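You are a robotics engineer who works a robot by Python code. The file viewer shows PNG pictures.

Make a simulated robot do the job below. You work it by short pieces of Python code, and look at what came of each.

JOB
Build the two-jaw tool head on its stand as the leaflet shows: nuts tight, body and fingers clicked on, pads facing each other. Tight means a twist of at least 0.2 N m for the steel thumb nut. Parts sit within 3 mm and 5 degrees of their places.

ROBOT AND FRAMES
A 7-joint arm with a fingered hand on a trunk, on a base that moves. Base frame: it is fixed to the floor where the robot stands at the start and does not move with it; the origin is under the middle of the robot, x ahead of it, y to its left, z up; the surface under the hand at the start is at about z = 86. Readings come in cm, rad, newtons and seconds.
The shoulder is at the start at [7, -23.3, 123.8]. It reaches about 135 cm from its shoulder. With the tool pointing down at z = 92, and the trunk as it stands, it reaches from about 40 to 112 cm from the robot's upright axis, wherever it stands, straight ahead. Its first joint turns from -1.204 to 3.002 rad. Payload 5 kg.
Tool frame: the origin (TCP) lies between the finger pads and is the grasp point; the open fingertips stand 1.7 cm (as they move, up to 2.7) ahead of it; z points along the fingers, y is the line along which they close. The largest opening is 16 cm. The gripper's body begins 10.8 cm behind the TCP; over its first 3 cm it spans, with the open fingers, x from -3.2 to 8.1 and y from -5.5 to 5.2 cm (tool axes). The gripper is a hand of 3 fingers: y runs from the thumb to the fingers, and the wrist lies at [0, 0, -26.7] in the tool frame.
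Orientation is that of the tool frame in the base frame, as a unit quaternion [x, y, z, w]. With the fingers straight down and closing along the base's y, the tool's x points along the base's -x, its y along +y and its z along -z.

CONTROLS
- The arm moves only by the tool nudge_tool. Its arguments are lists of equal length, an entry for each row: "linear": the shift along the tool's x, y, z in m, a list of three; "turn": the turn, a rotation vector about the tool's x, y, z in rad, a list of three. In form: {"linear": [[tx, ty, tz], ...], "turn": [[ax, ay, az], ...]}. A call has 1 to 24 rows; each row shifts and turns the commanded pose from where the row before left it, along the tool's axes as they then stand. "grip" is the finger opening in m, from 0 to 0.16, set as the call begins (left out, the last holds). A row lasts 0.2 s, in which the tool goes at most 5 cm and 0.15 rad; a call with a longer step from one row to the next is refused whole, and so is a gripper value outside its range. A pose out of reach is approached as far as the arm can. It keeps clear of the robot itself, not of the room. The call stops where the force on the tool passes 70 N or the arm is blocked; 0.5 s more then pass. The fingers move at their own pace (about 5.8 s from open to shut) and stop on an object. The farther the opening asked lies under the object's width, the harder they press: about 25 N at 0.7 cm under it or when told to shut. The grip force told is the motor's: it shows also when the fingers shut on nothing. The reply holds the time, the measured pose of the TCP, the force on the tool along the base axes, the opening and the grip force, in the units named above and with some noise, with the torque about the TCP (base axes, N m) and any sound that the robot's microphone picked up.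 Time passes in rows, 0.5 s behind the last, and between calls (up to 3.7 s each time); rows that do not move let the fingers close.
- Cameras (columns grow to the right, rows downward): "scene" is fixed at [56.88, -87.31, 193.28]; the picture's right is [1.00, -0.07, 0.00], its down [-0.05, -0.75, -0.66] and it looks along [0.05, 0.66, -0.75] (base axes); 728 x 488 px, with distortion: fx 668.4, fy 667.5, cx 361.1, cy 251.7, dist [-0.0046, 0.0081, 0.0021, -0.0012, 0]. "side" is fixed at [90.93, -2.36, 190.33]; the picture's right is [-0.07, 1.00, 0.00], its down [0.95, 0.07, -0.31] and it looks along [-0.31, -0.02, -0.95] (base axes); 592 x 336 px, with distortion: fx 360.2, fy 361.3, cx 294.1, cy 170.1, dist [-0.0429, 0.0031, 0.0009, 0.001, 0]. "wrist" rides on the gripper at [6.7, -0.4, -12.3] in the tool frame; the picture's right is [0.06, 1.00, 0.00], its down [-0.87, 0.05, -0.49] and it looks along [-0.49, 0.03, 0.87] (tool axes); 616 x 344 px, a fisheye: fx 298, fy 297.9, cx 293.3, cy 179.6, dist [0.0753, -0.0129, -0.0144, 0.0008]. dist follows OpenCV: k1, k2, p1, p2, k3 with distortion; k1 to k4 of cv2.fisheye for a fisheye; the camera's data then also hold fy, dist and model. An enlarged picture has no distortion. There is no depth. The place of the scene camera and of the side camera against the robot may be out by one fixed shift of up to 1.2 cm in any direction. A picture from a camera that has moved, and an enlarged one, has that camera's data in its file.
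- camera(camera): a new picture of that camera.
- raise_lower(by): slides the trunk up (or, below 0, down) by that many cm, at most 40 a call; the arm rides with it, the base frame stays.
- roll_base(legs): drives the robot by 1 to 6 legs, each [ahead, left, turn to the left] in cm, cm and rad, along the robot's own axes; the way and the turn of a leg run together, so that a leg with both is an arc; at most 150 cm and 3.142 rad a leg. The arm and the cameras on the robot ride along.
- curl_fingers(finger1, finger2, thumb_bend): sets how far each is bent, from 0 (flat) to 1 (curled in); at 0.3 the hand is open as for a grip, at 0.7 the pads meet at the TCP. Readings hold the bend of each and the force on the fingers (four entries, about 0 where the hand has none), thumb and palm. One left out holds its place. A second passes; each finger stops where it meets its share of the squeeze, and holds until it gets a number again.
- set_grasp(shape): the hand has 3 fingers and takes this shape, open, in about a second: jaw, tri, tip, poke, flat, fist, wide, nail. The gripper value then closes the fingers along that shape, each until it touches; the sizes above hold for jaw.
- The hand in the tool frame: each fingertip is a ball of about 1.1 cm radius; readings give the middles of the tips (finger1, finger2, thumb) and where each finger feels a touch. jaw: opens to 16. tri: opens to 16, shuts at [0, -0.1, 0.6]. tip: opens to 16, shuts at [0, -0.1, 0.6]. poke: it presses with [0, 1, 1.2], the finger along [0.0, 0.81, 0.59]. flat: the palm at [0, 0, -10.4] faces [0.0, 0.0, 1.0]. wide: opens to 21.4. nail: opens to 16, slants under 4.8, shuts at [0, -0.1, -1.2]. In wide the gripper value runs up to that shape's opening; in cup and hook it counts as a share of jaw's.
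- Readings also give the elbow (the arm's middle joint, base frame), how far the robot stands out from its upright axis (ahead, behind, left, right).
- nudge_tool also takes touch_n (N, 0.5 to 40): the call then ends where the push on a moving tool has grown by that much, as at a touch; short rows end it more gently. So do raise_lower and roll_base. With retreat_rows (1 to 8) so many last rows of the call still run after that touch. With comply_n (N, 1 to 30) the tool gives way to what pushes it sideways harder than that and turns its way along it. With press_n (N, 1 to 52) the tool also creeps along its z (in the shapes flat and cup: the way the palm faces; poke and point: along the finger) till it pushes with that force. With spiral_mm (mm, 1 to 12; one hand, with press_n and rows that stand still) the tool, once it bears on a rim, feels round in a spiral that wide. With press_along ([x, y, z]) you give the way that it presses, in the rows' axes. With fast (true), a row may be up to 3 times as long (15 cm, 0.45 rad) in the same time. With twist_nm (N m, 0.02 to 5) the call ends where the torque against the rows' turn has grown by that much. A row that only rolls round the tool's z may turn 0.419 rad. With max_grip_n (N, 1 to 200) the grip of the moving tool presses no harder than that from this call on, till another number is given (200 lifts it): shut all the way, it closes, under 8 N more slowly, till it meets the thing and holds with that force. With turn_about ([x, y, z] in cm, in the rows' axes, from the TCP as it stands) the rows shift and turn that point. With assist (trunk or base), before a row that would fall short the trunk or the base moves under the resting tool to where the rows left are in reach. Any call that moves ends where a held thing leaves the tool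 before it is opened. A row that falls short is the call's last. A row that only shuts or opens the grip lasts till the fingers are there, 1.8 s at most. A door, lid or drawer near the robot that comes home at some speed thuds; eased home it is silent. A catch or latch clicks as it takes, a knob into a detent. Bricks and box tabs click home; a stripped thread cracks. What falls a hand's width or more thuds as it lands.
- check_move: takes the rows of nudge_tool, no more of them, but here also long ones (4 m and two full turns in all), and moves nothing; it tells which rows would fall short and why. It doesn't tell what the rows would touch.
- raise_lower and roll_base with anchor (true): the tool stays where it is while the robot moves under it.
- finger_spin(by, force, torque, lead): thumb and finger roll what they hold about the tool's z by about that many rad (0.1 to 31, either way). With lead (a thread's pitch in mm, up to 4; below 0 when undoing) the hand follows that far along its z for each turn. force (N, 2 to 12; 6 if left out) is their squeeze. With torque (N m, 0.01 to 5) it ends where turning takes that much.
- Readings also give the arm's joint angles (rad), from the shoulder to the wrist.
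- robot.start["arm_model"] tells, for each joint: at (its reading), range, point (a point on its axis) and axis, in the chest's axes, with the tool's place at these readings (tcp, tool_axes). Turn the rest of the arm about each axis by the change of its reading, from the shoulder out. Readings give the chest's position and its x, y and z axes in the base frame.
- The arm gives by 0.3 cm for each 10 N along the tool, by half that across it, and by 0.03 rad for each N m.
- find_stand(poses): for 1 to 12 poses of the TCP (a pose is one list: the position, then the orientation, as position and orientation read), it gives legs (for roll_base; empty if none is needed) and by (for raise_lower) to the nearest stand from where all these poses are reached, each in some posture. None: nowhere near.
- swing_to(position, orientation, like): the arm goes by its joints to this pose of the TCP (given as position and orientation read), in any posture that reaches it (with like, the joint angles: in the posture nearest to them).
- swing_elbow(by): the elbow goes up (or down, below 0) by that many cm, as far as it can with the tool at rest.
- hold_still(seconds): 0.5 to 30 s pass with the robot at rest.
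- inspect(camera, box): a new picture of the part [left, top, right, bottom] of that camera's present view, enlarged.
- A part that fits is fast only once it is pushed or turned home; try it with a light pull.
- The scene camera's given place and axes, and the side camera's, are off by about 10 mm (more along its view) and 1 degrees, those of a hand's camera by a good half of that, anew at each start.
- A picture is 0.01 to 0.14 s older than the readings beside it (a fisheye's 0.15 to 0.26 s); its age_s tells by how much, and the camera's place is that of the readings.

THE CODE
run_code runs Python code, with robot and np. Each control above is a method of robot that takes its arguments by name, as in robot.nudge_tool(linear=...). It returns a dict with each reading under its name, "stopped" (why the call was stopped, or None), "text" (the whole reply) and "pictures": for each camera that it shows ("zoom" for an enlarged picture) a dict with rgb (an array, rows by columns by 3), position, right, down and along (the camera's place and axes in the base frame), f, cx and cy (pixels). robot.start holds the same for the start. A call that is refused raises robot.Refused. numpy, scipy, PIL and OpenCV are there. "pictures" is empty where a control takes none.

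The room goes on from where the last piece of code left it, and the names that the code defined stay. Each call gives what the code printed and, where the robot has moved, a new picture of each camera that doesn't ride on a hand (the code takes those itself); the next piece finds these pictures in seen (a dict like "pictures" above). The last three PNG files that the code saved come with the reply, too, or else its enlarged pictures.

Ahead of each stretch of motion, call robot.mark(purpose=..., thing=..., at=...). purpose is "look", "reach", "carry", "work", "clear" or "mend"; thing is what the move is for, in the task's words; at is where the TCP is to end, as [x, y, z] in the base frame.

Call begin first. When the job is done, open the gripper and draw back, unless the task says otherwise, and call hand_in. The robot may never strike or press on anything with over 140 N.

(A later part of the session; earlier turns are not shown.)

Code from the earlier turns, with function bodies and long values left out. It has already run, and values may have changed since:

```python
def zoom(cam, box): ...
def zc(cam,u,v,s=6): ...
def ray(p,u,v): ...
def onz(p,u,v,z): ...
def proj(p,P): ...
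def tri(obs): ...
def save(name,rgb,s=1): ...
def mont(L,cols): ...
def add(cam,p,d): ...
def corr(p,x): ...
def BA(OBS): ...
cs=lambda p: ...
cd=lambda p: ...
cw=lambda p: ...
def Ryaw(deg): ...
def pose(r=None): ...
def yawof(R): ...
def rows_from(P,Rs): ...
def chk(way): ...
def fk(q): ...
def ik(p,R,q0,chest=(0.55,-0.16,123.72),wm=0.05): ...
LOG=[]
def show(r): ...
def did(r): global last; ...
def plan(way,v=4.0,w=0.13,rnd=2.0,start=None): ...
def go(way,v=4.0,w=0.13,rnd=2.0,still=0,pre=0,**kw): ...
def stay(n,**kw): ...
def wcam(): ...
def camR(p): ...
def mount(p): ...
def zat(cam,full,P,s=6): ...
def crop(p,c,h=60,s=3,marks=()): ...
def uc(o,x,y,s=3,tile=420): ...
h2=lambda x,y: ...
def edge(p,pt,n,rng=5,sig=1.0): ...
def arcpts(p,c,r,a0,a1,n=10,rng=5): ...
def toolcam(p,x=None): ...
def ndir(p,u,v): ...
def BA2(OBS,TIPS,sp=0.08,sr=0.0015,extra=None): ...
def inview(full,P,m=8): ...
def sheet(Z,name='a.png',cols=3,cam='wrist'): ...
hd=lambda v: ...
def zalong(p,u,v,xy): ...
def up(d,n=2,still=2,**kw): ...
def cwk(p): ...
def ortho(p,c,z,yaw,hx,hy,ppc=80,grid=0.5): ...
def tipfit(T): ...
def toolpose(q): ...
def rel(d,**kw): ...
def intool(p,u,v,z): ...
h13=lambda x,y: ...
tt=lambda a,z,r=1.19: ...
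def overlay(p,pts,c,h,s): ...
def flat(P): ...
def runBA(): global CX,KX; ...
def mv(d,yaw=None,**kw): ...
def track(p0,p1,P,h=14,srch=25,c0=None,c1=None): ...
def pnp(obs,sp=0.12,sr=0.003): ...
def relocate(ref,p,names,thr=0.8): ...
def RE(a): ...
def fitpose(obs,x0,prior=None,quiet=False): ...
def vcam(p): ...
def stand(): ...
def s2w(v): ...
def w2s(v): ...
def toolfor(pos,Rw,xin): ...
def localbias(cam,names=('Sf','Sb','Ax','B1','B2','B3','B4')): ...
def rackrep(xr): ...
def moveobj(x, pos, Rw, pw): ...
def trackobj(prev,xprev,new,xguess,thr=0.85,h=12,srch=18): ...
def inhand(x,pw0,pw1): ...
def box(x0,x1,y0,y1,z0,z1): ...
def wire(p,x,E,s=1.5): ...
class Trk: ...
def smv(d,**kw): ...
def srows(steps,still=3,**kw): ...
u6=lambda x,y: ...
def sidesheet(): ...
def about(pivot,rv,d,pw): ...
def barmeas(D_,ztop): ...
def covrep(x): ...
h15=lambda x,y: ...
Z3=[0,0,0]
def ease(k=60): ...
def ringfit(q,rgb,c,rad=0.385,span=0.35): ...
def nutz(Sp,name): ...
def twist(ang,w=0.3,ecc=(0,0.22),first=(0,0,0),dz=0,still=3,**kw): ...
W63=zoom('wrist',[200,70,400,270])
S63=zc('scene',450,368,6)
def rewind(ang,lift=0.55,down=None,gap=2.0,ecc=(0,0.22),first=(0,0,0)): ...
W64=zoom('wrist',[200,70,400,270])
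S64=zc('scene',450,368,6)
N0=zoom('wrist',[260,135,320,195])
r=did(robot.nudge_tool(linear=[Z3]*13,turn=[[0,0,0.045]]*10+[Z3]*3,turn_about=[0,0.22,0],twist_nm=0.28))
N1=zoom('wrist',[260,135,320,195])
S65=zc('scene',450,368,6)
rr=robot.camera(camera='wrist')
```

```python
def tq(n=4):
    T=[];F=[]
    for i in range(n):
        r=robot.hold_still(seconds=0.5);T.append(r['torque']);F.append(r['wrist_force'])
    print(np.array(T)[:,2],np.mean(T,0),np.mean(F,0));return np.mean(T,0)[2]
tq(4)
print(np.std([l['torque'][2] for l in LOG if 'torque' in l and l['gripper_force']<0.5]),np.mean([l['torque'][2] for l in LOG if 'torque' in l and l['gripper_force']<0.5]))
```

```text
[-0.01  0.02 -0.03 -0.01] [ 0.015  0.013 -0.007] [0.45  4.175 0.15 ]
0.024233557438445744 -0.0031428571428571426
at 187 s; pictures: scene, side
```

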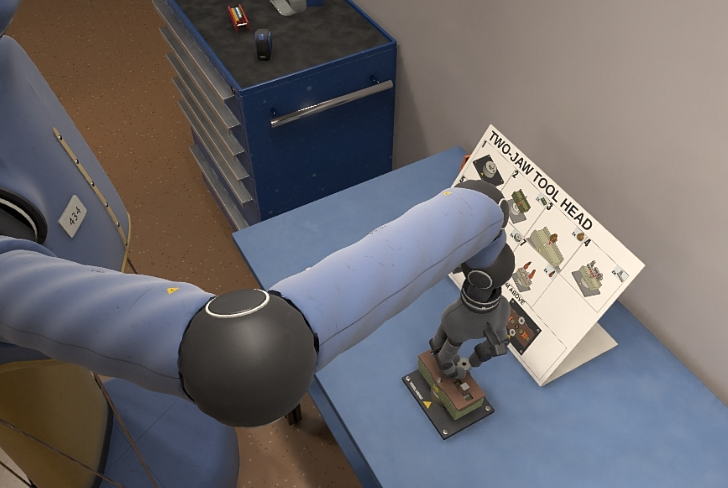

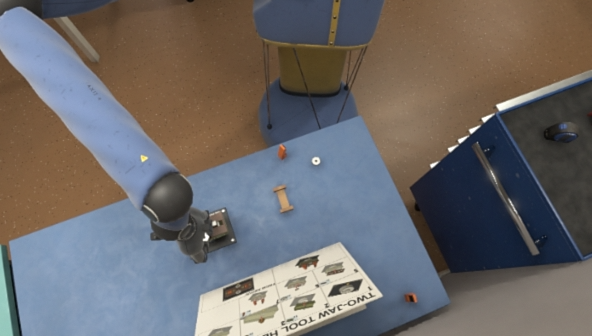

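```python
e=ease()
r=did(robot.nudge_tool(linear=[Z3,((e+[0,0,-0.2])/100).tolist(),[0,0,-0.0024]],turn=[Z3]*3,grip=0.0185))
r=stay(2,grip=0.0,max_grip_n=8)
r=twist(3.5,0.2,dz=0.15,twist_nm=0.06)
W66=zoom('wrist',[200,70,400,270]);save('a.png',W66['rgb'],2)
S66=zc('scene',450,368,6);save('b.png',S66['rgb'],1.5)
print(nutz(S66,'Sb'),ringfit(toolcam(W66),W66['rgb'],np.array([0,.22,1.15])))
```

```text
t 189.6 pos [80.37, -26.35, 95.93] yaw 281.52 z [-0.002  0.001] F [0.3, 0.7, -0.8] T [0.01, 0.0, 0.05] gap 1.7 gf 0.0 STOP: None
    {'finger forces': [0.0, 0.1, 0.0, 0.1, 0.2, 0.0], 'fingertips': [[1.47, 1.91, 0.54], [-1.48, 1.77, 0.66], [-0.02, -2.11, 0.56]], 'joint angles': [2.091, 0.621, -2.21, 1.73, -1.194, 0.358, -0.73], "joints allow a turn about the tool's z of": [3.665, -2.269]}
t 190.8 pos [80.39, -26.36, 95.96] yaw 281.52 z [-0.001 -0.002] F [0.7, -0.4, 1.2] T [0.0, 0.0, 0.02] gap 1.33 gf 5.0 STOP: None
    {'mean force': [0.3, -0.36, 1.17], 'finger forces': [2.2, 1.6, 0.0, 0.0, 3.9, 0.0], 'fingertips': [[1.49, 1.63, 0.65], [-1.54, 1.41, 0.59], [-0.05, -1.9, 0.49]], 'touch': [[1.04, 1.04, 1.03], [-0.9, 0.91, 0.94], [0.03, -1.08, 1.02]], 'joint angles': [2.091, 0.621, -2.21, 1.73, -1.194, 0.358, -0.73], "joints allow a turn about the tool's z of": [3.665, -2.269]}
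t 195.3 pos [79.98, -26.38, 96.03] yaw 80.92 z [-0.002 -0.001] F [-0.6, -3.9, 7.1] T [-0.07, 0.02, 0.01] gap 1.23 gf 5.4 STOP: None
    {'mean force': [-0.27, -3.75, 7.45], 'finger forces': [1.6, 4.8, 0.0, 0.0, 5.0, 0.1], 'fingertips': [[1.5, 1.39, 0.53], [-1.54, 1.41, 0.59], [0.02, -1.61, 0.4]], 'touch': [[0.96, 0.98, 1.07], [-0.94, 1.06, 1.27], [-0.01, -1.0, 1.15]], 'joint angles': [1.997, 0.668, -2.049, 1.723, -1.321, 0.291, 2.74], "joints allow a turn about the tool's z of": [0.175, -5.76]}
(np.float64(3.115), array([446.02, 219.68]), np.float64(0.54)) (array([-0.024,  0.234,  1.15 ]), np.float64(0.8552637100219727))
at 195 s; pictures: scene, side, a.png, b.png
```

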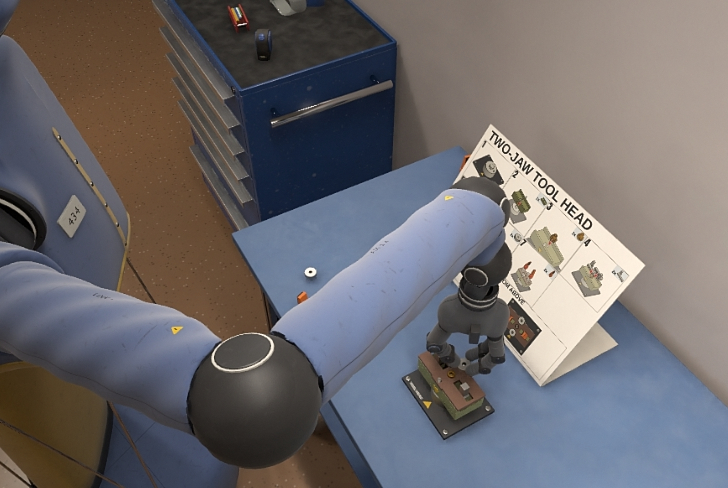

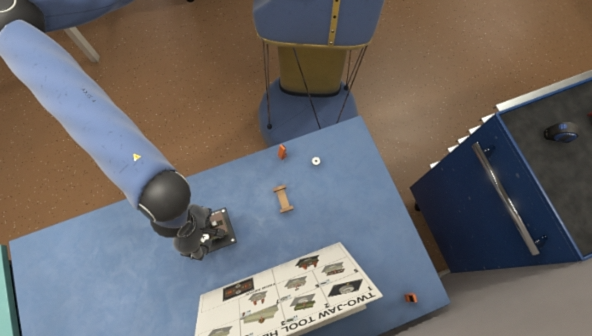

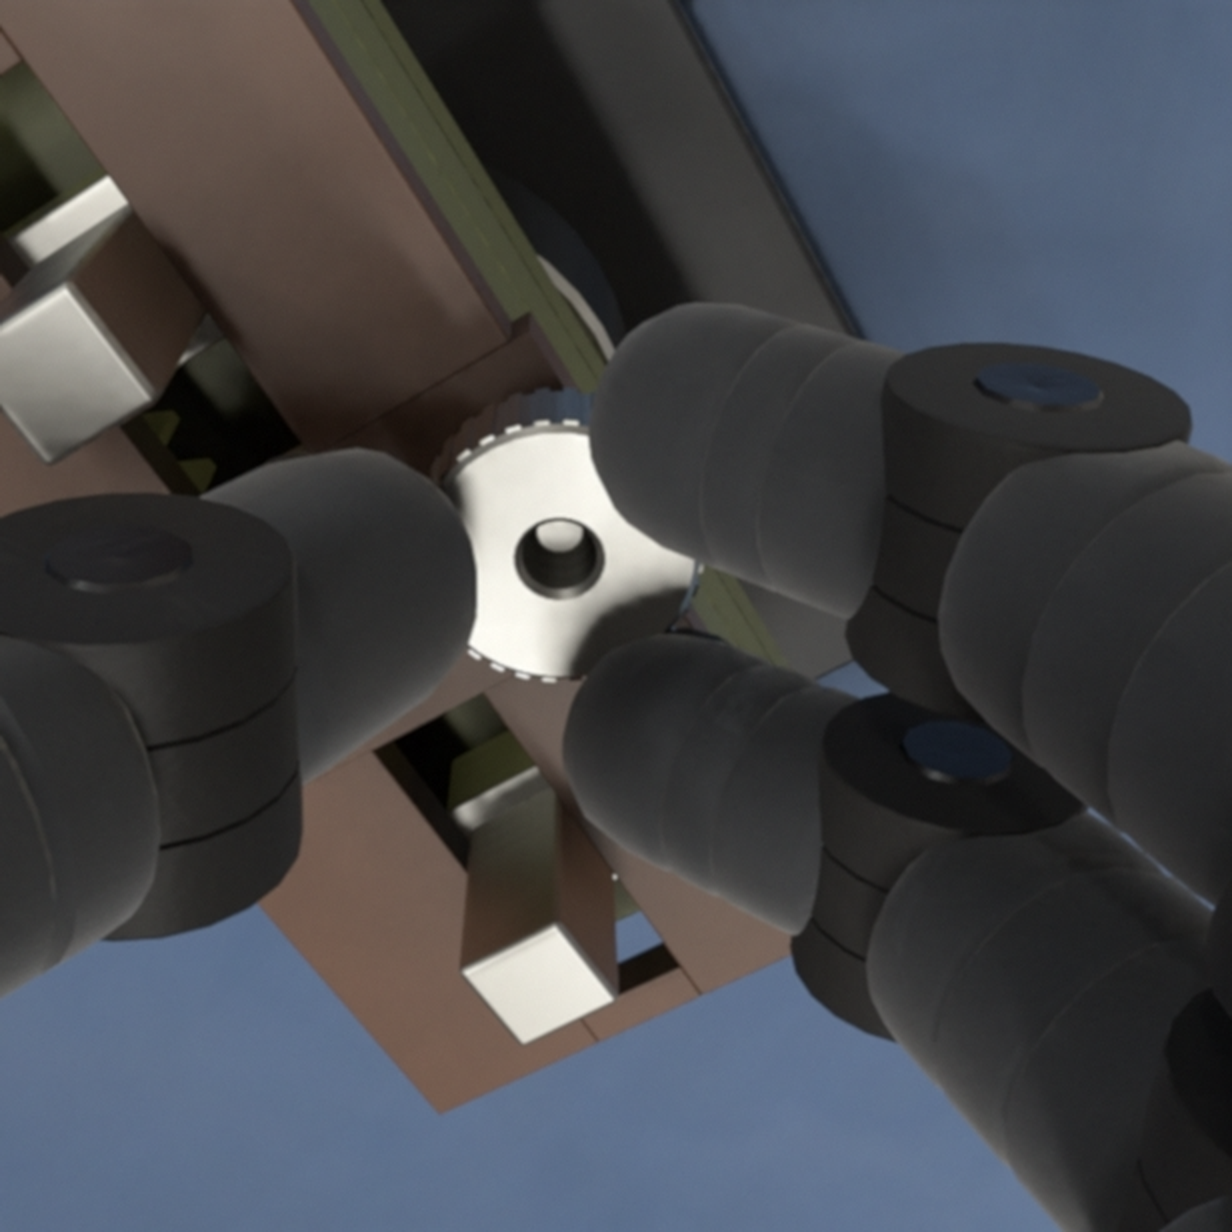

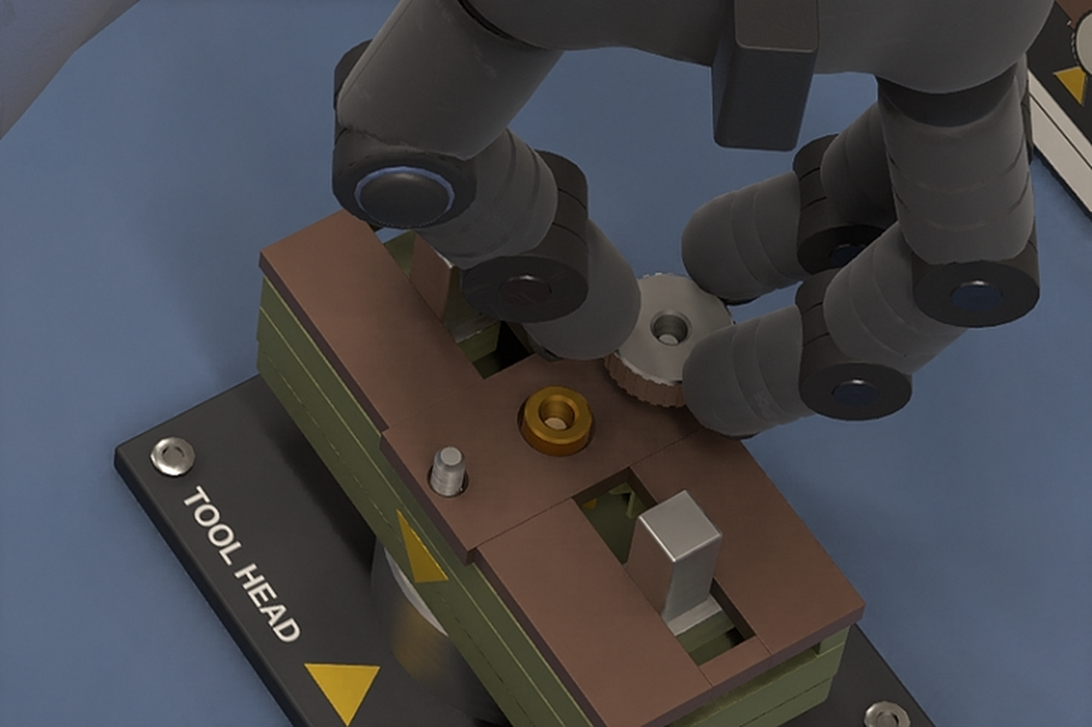

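```python
r=rewind(5.56,lift=0.7,down=0.58,first=ease(),gap=1.8)
r=stay(2,grip=0.0,max_grip_n=8)
r=twist(5.6,0.25,dz=0.2,twist_nm=0.06)
W67=zoom('wrist',[200,70,400,270]);save('a.png',W67['rgb'],2)
S67=zc('scene',450,368,6);save('b.png',S67['rgb'],1.5)
print(nutz(S67,'Sb'),ringfit(toolcam(W67),W67['rgb'],np.array([0,.22,1.15])))
```

```text
t 199.9 pos [80.04, -26.15, 95.83] yaw 39.37 z [-0.002 -0.001] F [-0.2, -0.2, -1.0] T [0.01, 0.0, -0.01] gap 1.85 gf 0.0 STOP: None
    {'mean force': [-0.04, -0.09, -0.16], 'finger forces': [0.1, 0.0, 0.0, 0.2, 0.1, 0.0], 'fingertips': [[1.53, 2.0, 0.58], [-1.46, 2.1, 0.55], [0.08, -2.15, 0.46]], 'joint angles': [2.243, 0.506, -2.491, 1.77, -0.927, 0.457, -2.688], "joints allow a turn about the tool's z of": [5.76, -0.349]}
t 201.1 pos [79.96, -26.04, 95.91] yaw 39.37 z [-0.002 -0.001] F [-0.3, 0.7, 2.0] T [0.0, 0.04, 0.05] gap 1.27 gf 5.0 STOP: None
    {'mean force': [-0.31, 0.55, 1.22], 'finger forces': [2.2, 2.3, 0.0, 0.0, 4.2, 0.0], 'fingertips': [[1.54, 1.57, 0.52], [-1.51, 1.65, 0.6], [0.01, -1.73, 0.56]], 'touch': [[0.83, 1.24, 0.99], [-1.04, 1.08, 0.93], [0.06, -0.88, 1.06]], 'joint angles': [2.243, 0.506, -2.491, 1.77, -0.927, 0.459, -2.688], "joints allow a turn about the tool's z of": [5.76, -0.349]}
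Traceback (most recent call last):
  File "code92", line 3, in <module>
    r=twist(5.6,0.25,dz=0.2,twist_nm=0.06)
  File "code87", line 7, in twist
    return did(robot.nudge_tool(linear=L+[Z3]*still,turn=[[0,0,float(s*x)] for x in a]+[Z3]*still,turn_about=[ecc[0],ecc[1],0],**kw))
               ~~~~~~~~~~~~~~~~^^^^^^^^^^^^^^^^^^^^^^^^^^^^^^^^^^^^^^^^^^^^^^^^^^^^^^^^^^^^^^^^^^^^^^^^^^^^^^^^^^^^^^^^^^^^^^^^^^^^^
Refused: linear must be a list of 1 to 24 entries
at 201 s; pictures: scene, side
```

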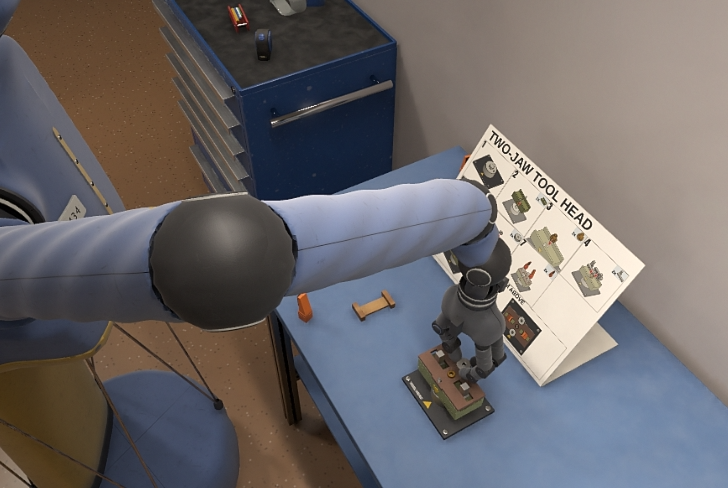

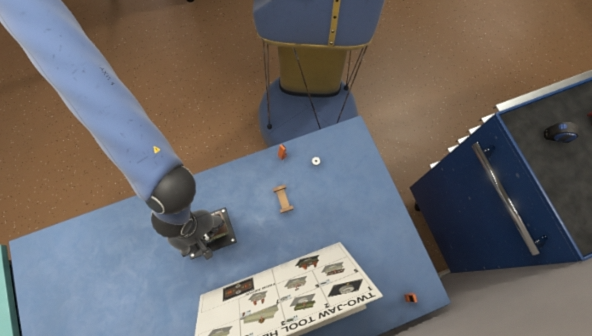

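```python
r=twist(5.6,0.285,dz=0.2,twist_nm=0.06)
W67=zoom('wrist',[200,70,400,270]);save('a.png',W67['rgb'],2)
S67=zc('scene',450,368,6);save('b.png',S67['rgb'],1.5)
print(nutz(S67,'Sb'),ringfit(toolcam(W67),W67['rgb'],np.array([0,.22,1.15])))
```

```text
t 206.0 pos [79.98, -26.24, 95.82] yaw 78.72 z [-0.003 -0.005] F [-1.7, -3.2, 7.1] T [-0.02, 0.04, 0.02] gap 1.11 gf 5.8 STOP: None
    {'mean force': [-1.25, -1.76, 7.7], 'finger forces': [2.4, 2.9, 0.0, 0.0, 5.4, 0.1], 'fingertips': [[1.54, 1.54, 0.46], [-1.55, 1.4, 0.52], [0.05, -1.54, 0.42]], 'touch': [[0.98, 0.99, 1.14], [-0.97, 1.16, 1.24], [0.04, -0.85, 1.17]], 'joint angles': [1.995, 0.668, -2.046, 1.723, -1.328, 0.29, 2.779], "joints allow a turn about the tool's z of": [0.175, -5.934]}
(np.float64(3.035), array([445.63, 221.15]), np.float64(0.56)) (array([-0.014,  0.335,  1.15 ]), np.float64(0.8587422966957092))
at 206 s; pictures: scene, side, a.png, b.png
```

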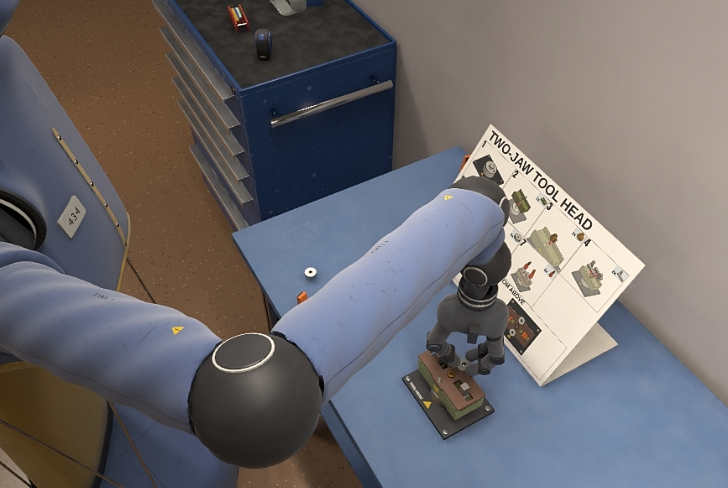

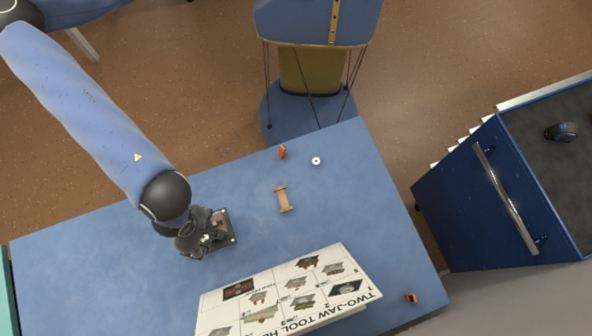

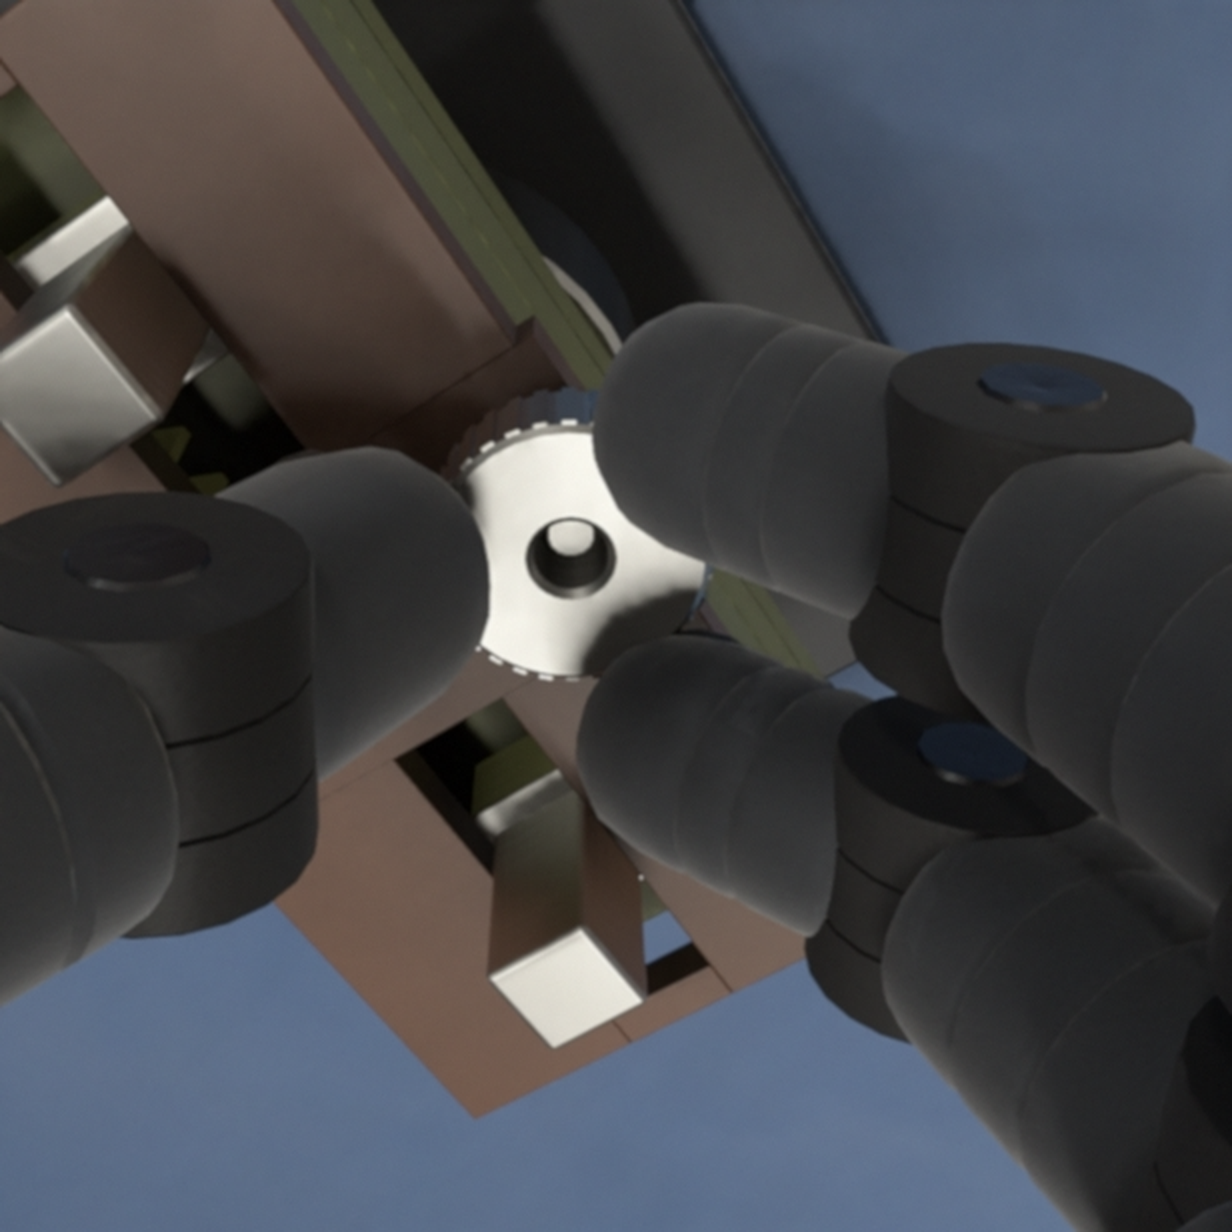

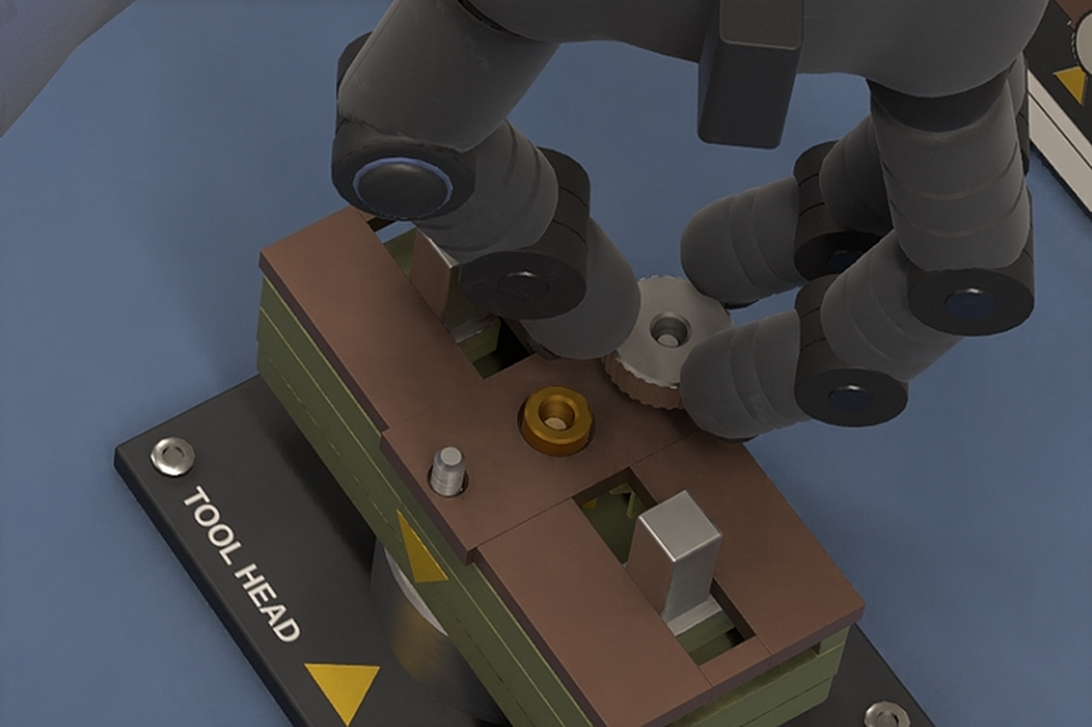

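```python
r=rewind(5.6,lift=0.8,down=0.65,first=ease(),gap=1.8)
r=stay(2,grip=0.0,max_grip_n=8)
N0=zoom('wrist',[260,130,320,190])
r=twist(np.radians(yawof(pose()[1])%360+360-308),0.2,dz=0.15,twist_nm=0.06)
N1=zoom('wrist',[260,130,320,190])
S68=zc('scene',450,368,6);save('b.png',S68['rgb'],1.5)
save('c.png',np.hstack([N0['rgb'],N1['rgb']]))
```

```text
t 210.9 pos [79.97, -26.13, 95.69] yaw 39.52 z [-0.003  0.001] F [-0.4, 0.1, 0.3] T [0.01, -0.02, 0.01] gap 1.82 gf 0.1 STOP: None
    {'mean force': [-0.06, 0.1, -0.09], 'finger forces': [0.0, 0.0, 0.0, 0.0, 0.0, 0.0], 'fingertips': [[1.5, 1.92, 0.58], [-1.45, 1.95, 0.54], [-0.02, -2.02, 0.54]], 'joint angles': [2.243, 0.506, -2.491, 1.77, -0.927, 0.459, -2.691], "joints allow a turn about the tool's z of": [5.76, -0.349]}
t 212.0 pos [79.96, -26.12, 95.85] yaw 39.52 z [-0.003  0.001] F [-0.5, 0.7, 1.8] T [0.02, 0.02, 0.0] gap 1.13 gf 5.1 STOP: None
    {'mean force': [-0.41, 0.18, 0.64], 'finger forces': [2.1, 1.9, 0.1, 0.1, 4.1, 0.0], 'fingertips': [[1.57, 1.69, 0.67], [-1.5, 1.6, 0.63], [0.05, -1.68, 0.53]], 'touch': [[1.03, 1.09, 1.1], [-0.99, 1.01, 1.03], [-0.04, -0.92, 1.12]], 'joint angles': [2.243, 0.506, -2.491, 1.77, -0.927, 0.459, -2.691], "joints allow a turn about the tool's z of": [5.76, -0.349]}
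t 214.7 pos [80.47, -26.09, 96.11] yaw 308.05 z [-0.     0.004] F [0.7, 0.6, 2.0] T [0.0, 0.01, 0.0] gap 0.98 gf 6.4 STOP: stopped in row 11: the torque grew by the amount asked; the commanded pose is now the measured one
    {'mean force': [1.78, -0.5, 8.8], 'finger forces': [1.5, 1.2, 0.0, 0.0, 2.4, 0.0], 'fingertips': [[1.49, 1.32, 0.66], [-1.47, 1.38, 0.55], [-0.02, -1.43, 0.39]], 'touch': [[0.88, 1.13, 1.47], [-0.91, 1.1, 1.56], [0.0, -0.9, 1.3]], 'joint angles': [2.058, 0.641, -2.149, 1.723, -1.241, 0.335, -1.208], "joints allow a turn about the tool's z of": [4.189, -1.92], 'stopped in row 11': 'the torque grew by the amount asked; the commanded pose is now the measured one'}
at 215 s; pictures: scene, side, b.png, c.png
```

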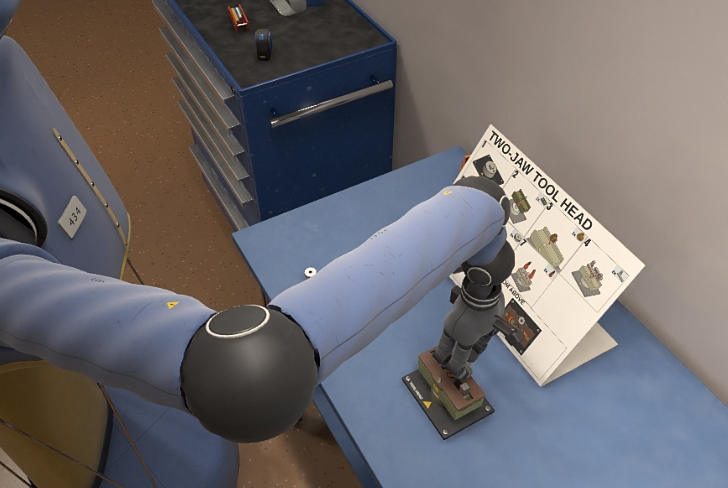

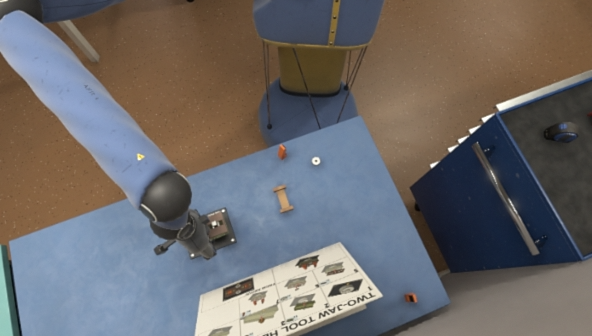

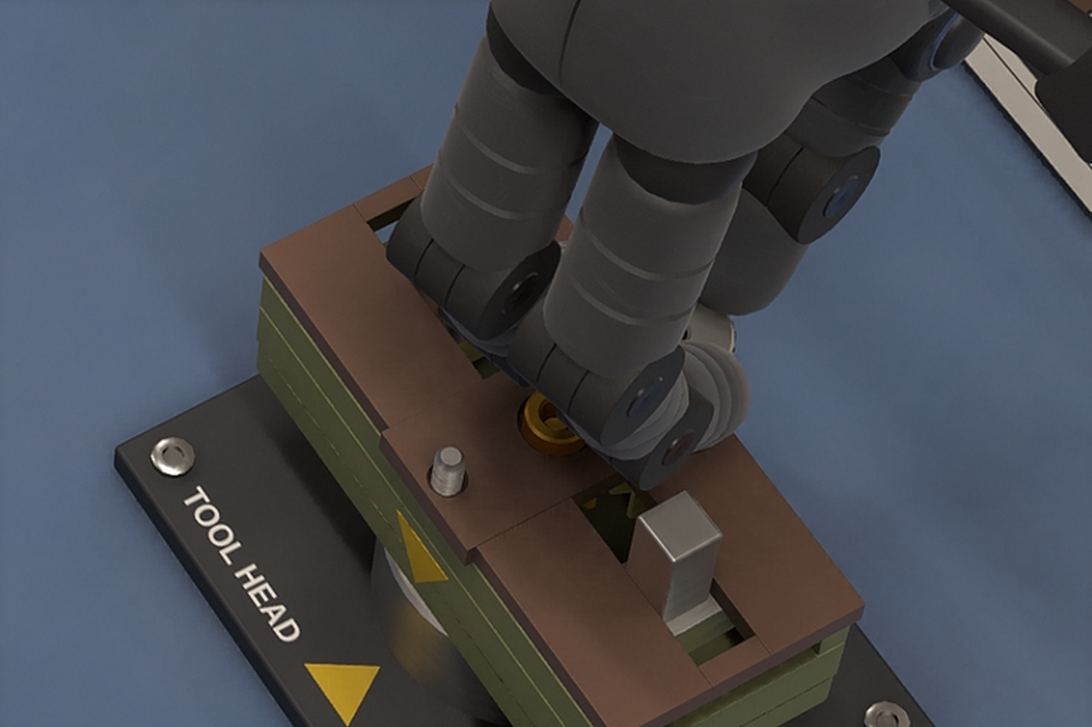

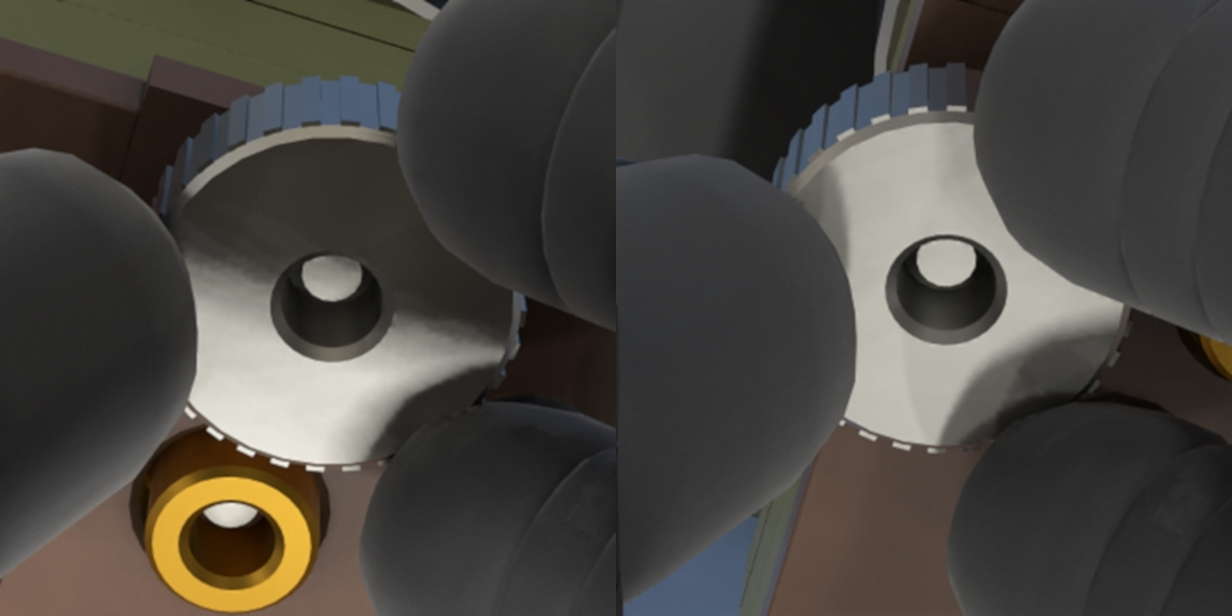

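```python
c,s=ringfit(toolcam(N1),N1['rgb'],np.array([0,.25,1.38]));print(c,s)
d=np.array([c[0],c[1]-0.23,0.62])/100
r=did(robot.nudge_tool(linear=[Z3,Z3,(d*[1,1,.4]).tolist(),(d*[0,0,.4]).tolist(),(d*[0,0,.2]).tolist()],turn=[Z3]*5,grip=0.02))
r=stay(4,grip=0.0,max_grip_n=25)
N0=zoom('wrist',[260,135,320,195])
if r['gripper_force']>18:
    r=did(robot.nudge_tool(linear=[Z3]*14,turn=[[0,0,0.042]]*11+[Z3]*3,turn_about=[0,0.22,0],twist_nm=0.28));print(r['text'])
N1=zoom('wrist',[260,135,320,195])
S69=zc('scene',450,368,6);save('b.png',S69['rgb'],1.5)
save('c.png',np.hstack([N0['rgb'],N1['rgb']]))
```

```text
[-0.038  0.291  1.38 ] 0.7991234660148621
t 216.3 pos [80.26, -26.2, 95.36] yaw 308.05 z [-0.     0.004] F [-0.2, 0.1, -0.2] T [-0.01, 0.01, -0.01] gap 1.94 gf 0.1 STOP: None
    {'finger forces': [0.0, 0.2, 0.0, 0.0, 0.1, 0.0], 'fingertips': [[1.43, 2.06, 0.54], [-1.53, 1.95, 0.55], [-0.12, -2.17, 0.53]], 'touch': [None, [-0.87, 2.32, 1.54], None], 'joint angles': [2.051, 0.641, -2.15, 1.726, -1.236, 0.328, -1.204], "joints allow a turn about the tool's z of": [4.189, -1.92]}
t 217.9 pos [80.45, -26.18, 95.34] yaw 308.05 z [0.001 0.006] F [2.1, 2.1, -0.5] T [0.02, 0.02, 0.04] gap 1.35 gf 24.6 STOP: None
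    {'mean force': [1.05, 1.03, 0.14], 'finger forces': [13.0, 10.6, 0.0, 0.1, 22.5, 0.0], 'fingertips': [[1.51, 1.79, 0.65], [-1.54, 1.55, 0.52], [-0.04, -1.8, 0.39]], 'touch': [[1.03, 1.22, 0.59], [-0.93, 0.97, 0.56], [0.05, -0.88, 0.79]], 'joint angles': [2.049, 0.642, -2.149, 1.726, -1.236, 0.326, -1.204], "joints allow a turn about the tool's z of": [4.189, -1.92]}
t 220.8 pos [80.37, -26.27, 95.83] yaw 281.70 z [0.011 0.007] F [1.0, -1.9, 12.9] T [0.04, -0.19, 0.1] gap 1.17 gf 25.0 STOP: None
    {'mean force': [1.39, -1.22, 11.52], 'finger forces': [12.2, 10.7, 0.0, 0.0, 41.4, 0.0], 'fingertips': [[1.43, 1.39, 0.49], [-1.56, 1.25, 0.49], [-0.01, -0.96, 0.06]], 'touch': [[1.04, 1.13, 1.35], [-0.85, 0.97, 1.41], [0.21, -1.03, 1.28]], 'joint angles': [2.026, 0.66, -2.101, 1.724, -1.269, 0.304, -0.756], "joints allow a turn about the tool's z of": [3.665, -2.269]}
time: 220.8
position: [80.37, -26.27, 95.83]
orientation: [0.775, -0.631, 0.002, -0.006]
wrist_force: [1.0, -1.9, 12.9]
mean force: [1.39, -1.22, 11.52]
torque: [0.04, -0.19, 0.1]
finger_gap: 1.17
gripper_force: 25.0
shape: tip
bend: [0.69, 0.69, 0.69]
finger forces: [12.2, 10.7, 0.0, 0.0, 41.4, 0.0]
fingertips: [[1.43, 1.39, 0.49], [-1.56, 1.25, 0.49], [-0.01, -0.96, 0.06]]
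touch: [[1.04, 1.13, 1.35], [-0.85, 0.97, 1.41], [0.21, -1.03, 1.28]]
joint angles: [2.026, 0.66, -2.101, 1.724, -1.269, 0.304, -0.756]
elbow: [49.72, -55.26, 142.33]
joints allow a turn about the tool's z of: [3.665, -2.269]
trunk travel left (down, up): [-62.6, 31.4]
robot x, y, heading: [0.09, 0.19, 0.002]
stands out: [87.6, 28.0, 28.0, 65.6]
chest position: [0.47, -0.64, 123.49]
chest axes: [[1.0, 0.0, -0.0039], [0.0, 1.0, 0.0038], [0.0039, -0.0038, 1.0]]
at 221 s; pictures: scene, side, b.png, c.png
```

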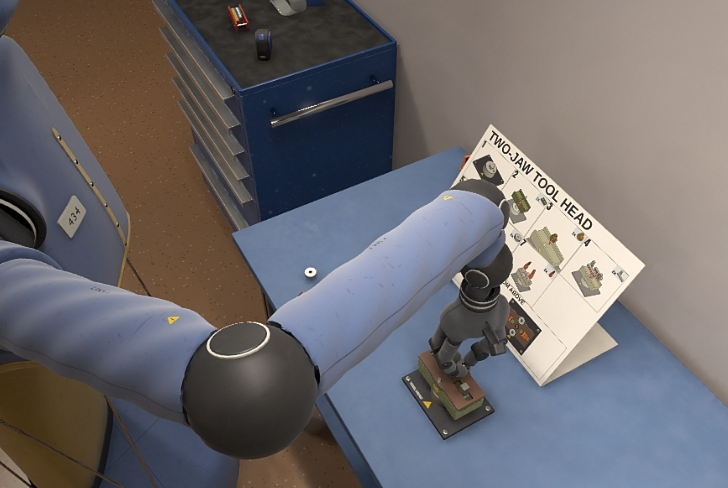

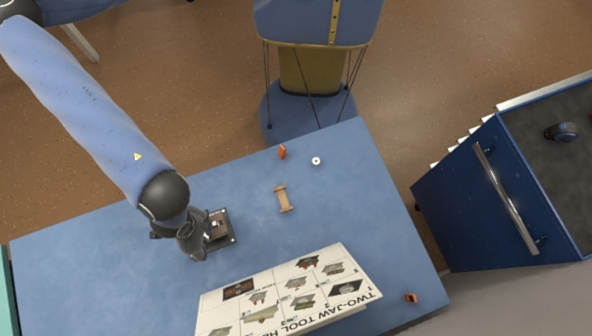

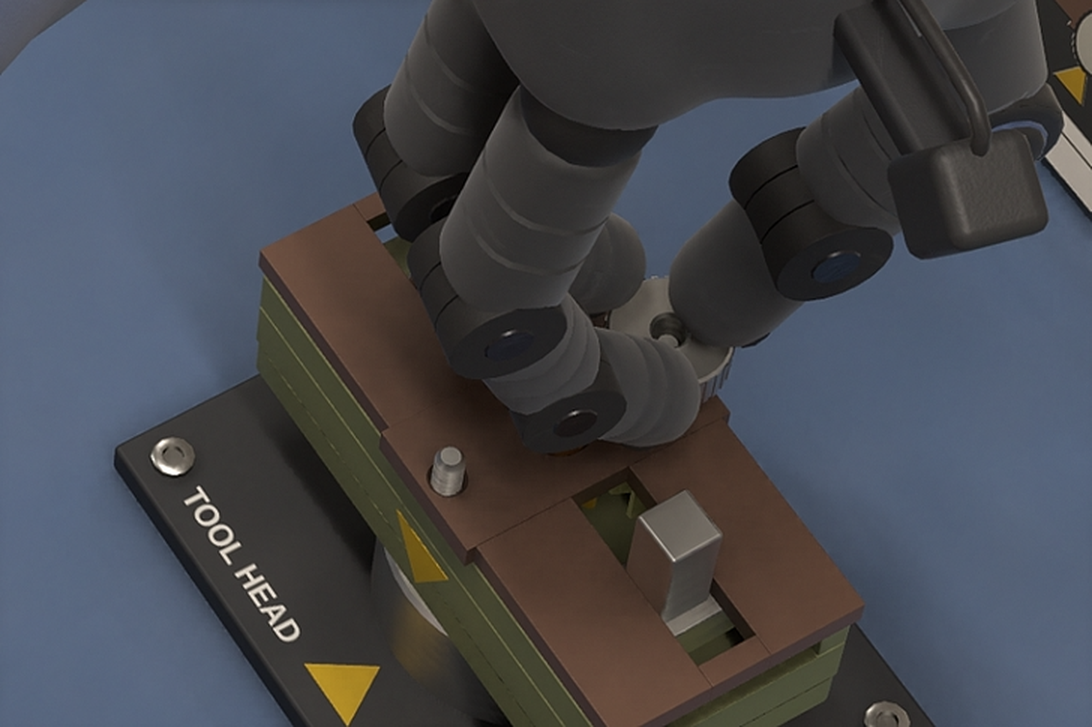

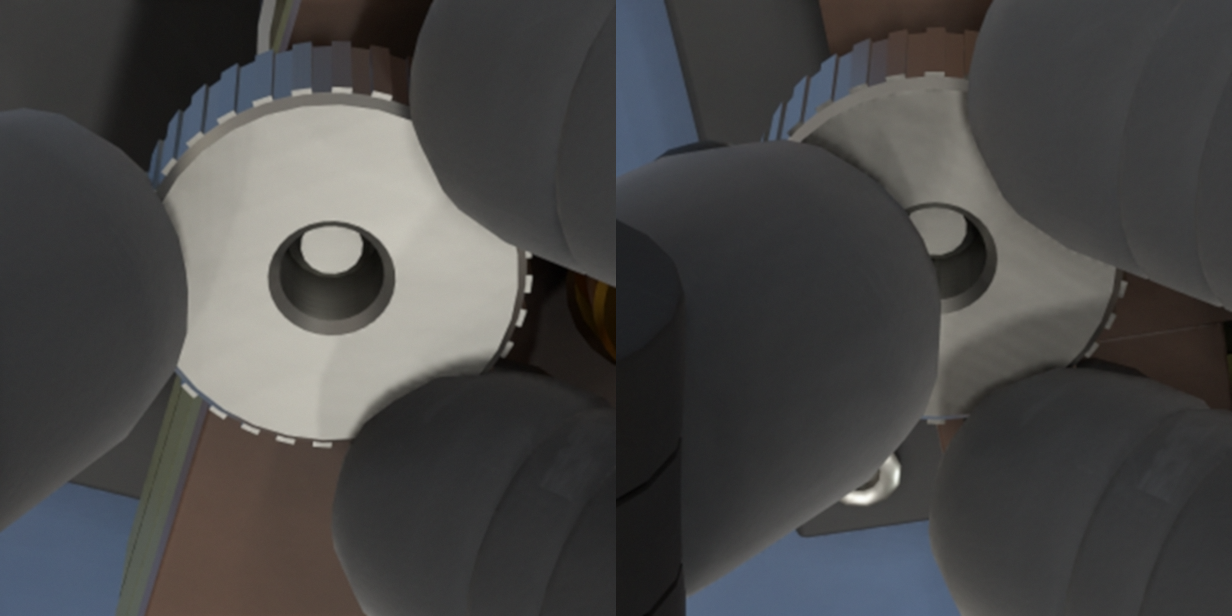

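```python
r=did(robot.nudge_tool(linear=[[0,0,-0.002],Z3,Z3,[0,0,0.0006],[0,0,0.0006],[0,0,0.0006],Z3,Z3],turn=[Z3,Z3,[0,0,-0.13],[0,0,-0.13],[-0.06,0,-0.13],[-0.06,0,0],Z3,Z3],turn_about=[0,0.22,0.6],grip=0.02))
W70=zoom('wrist',[200,70,400,270]);save('a.png',W70['rgb'],2)
S70=zc('scene',450,368,6);save('b.png',S70['rgb'],1.5)
print(ringfit(toolcam(W70),W70['rgb'],np.array([0,.22,0.9])))
```

```text
t 222.6 pos [80.36, -26.21, 95.34] yaw 304.07 z [-0.098 -0.057] F [-0.5, 0.8, 0.2] T [0.0, -0.01, 0.03] gap 2.06 gf 0.1 STOP: None
    {'mean force': [-0.65, -0.69, -0.27], 'finger forces': [0.0, 0.0, 0.0, 0.1, 0.2, 0.0], 'fingertips': [[1.5, 2.06, 0.59], [-1.56, 2.08, 0.69], [0.07, -2.22, 0.53]], 'joint angles': [2.032, 0.569, -2.159, 1.639, -1.326, 0.405, -1.187], "joints allow a turn about the tool's z of": [4.189, -1.92]}
(array([-0.163,  0.292,  0.9  ]), np.float64(0.7631807923316956))
at 223 s; pictures: scene, side, a.png, b.png
```

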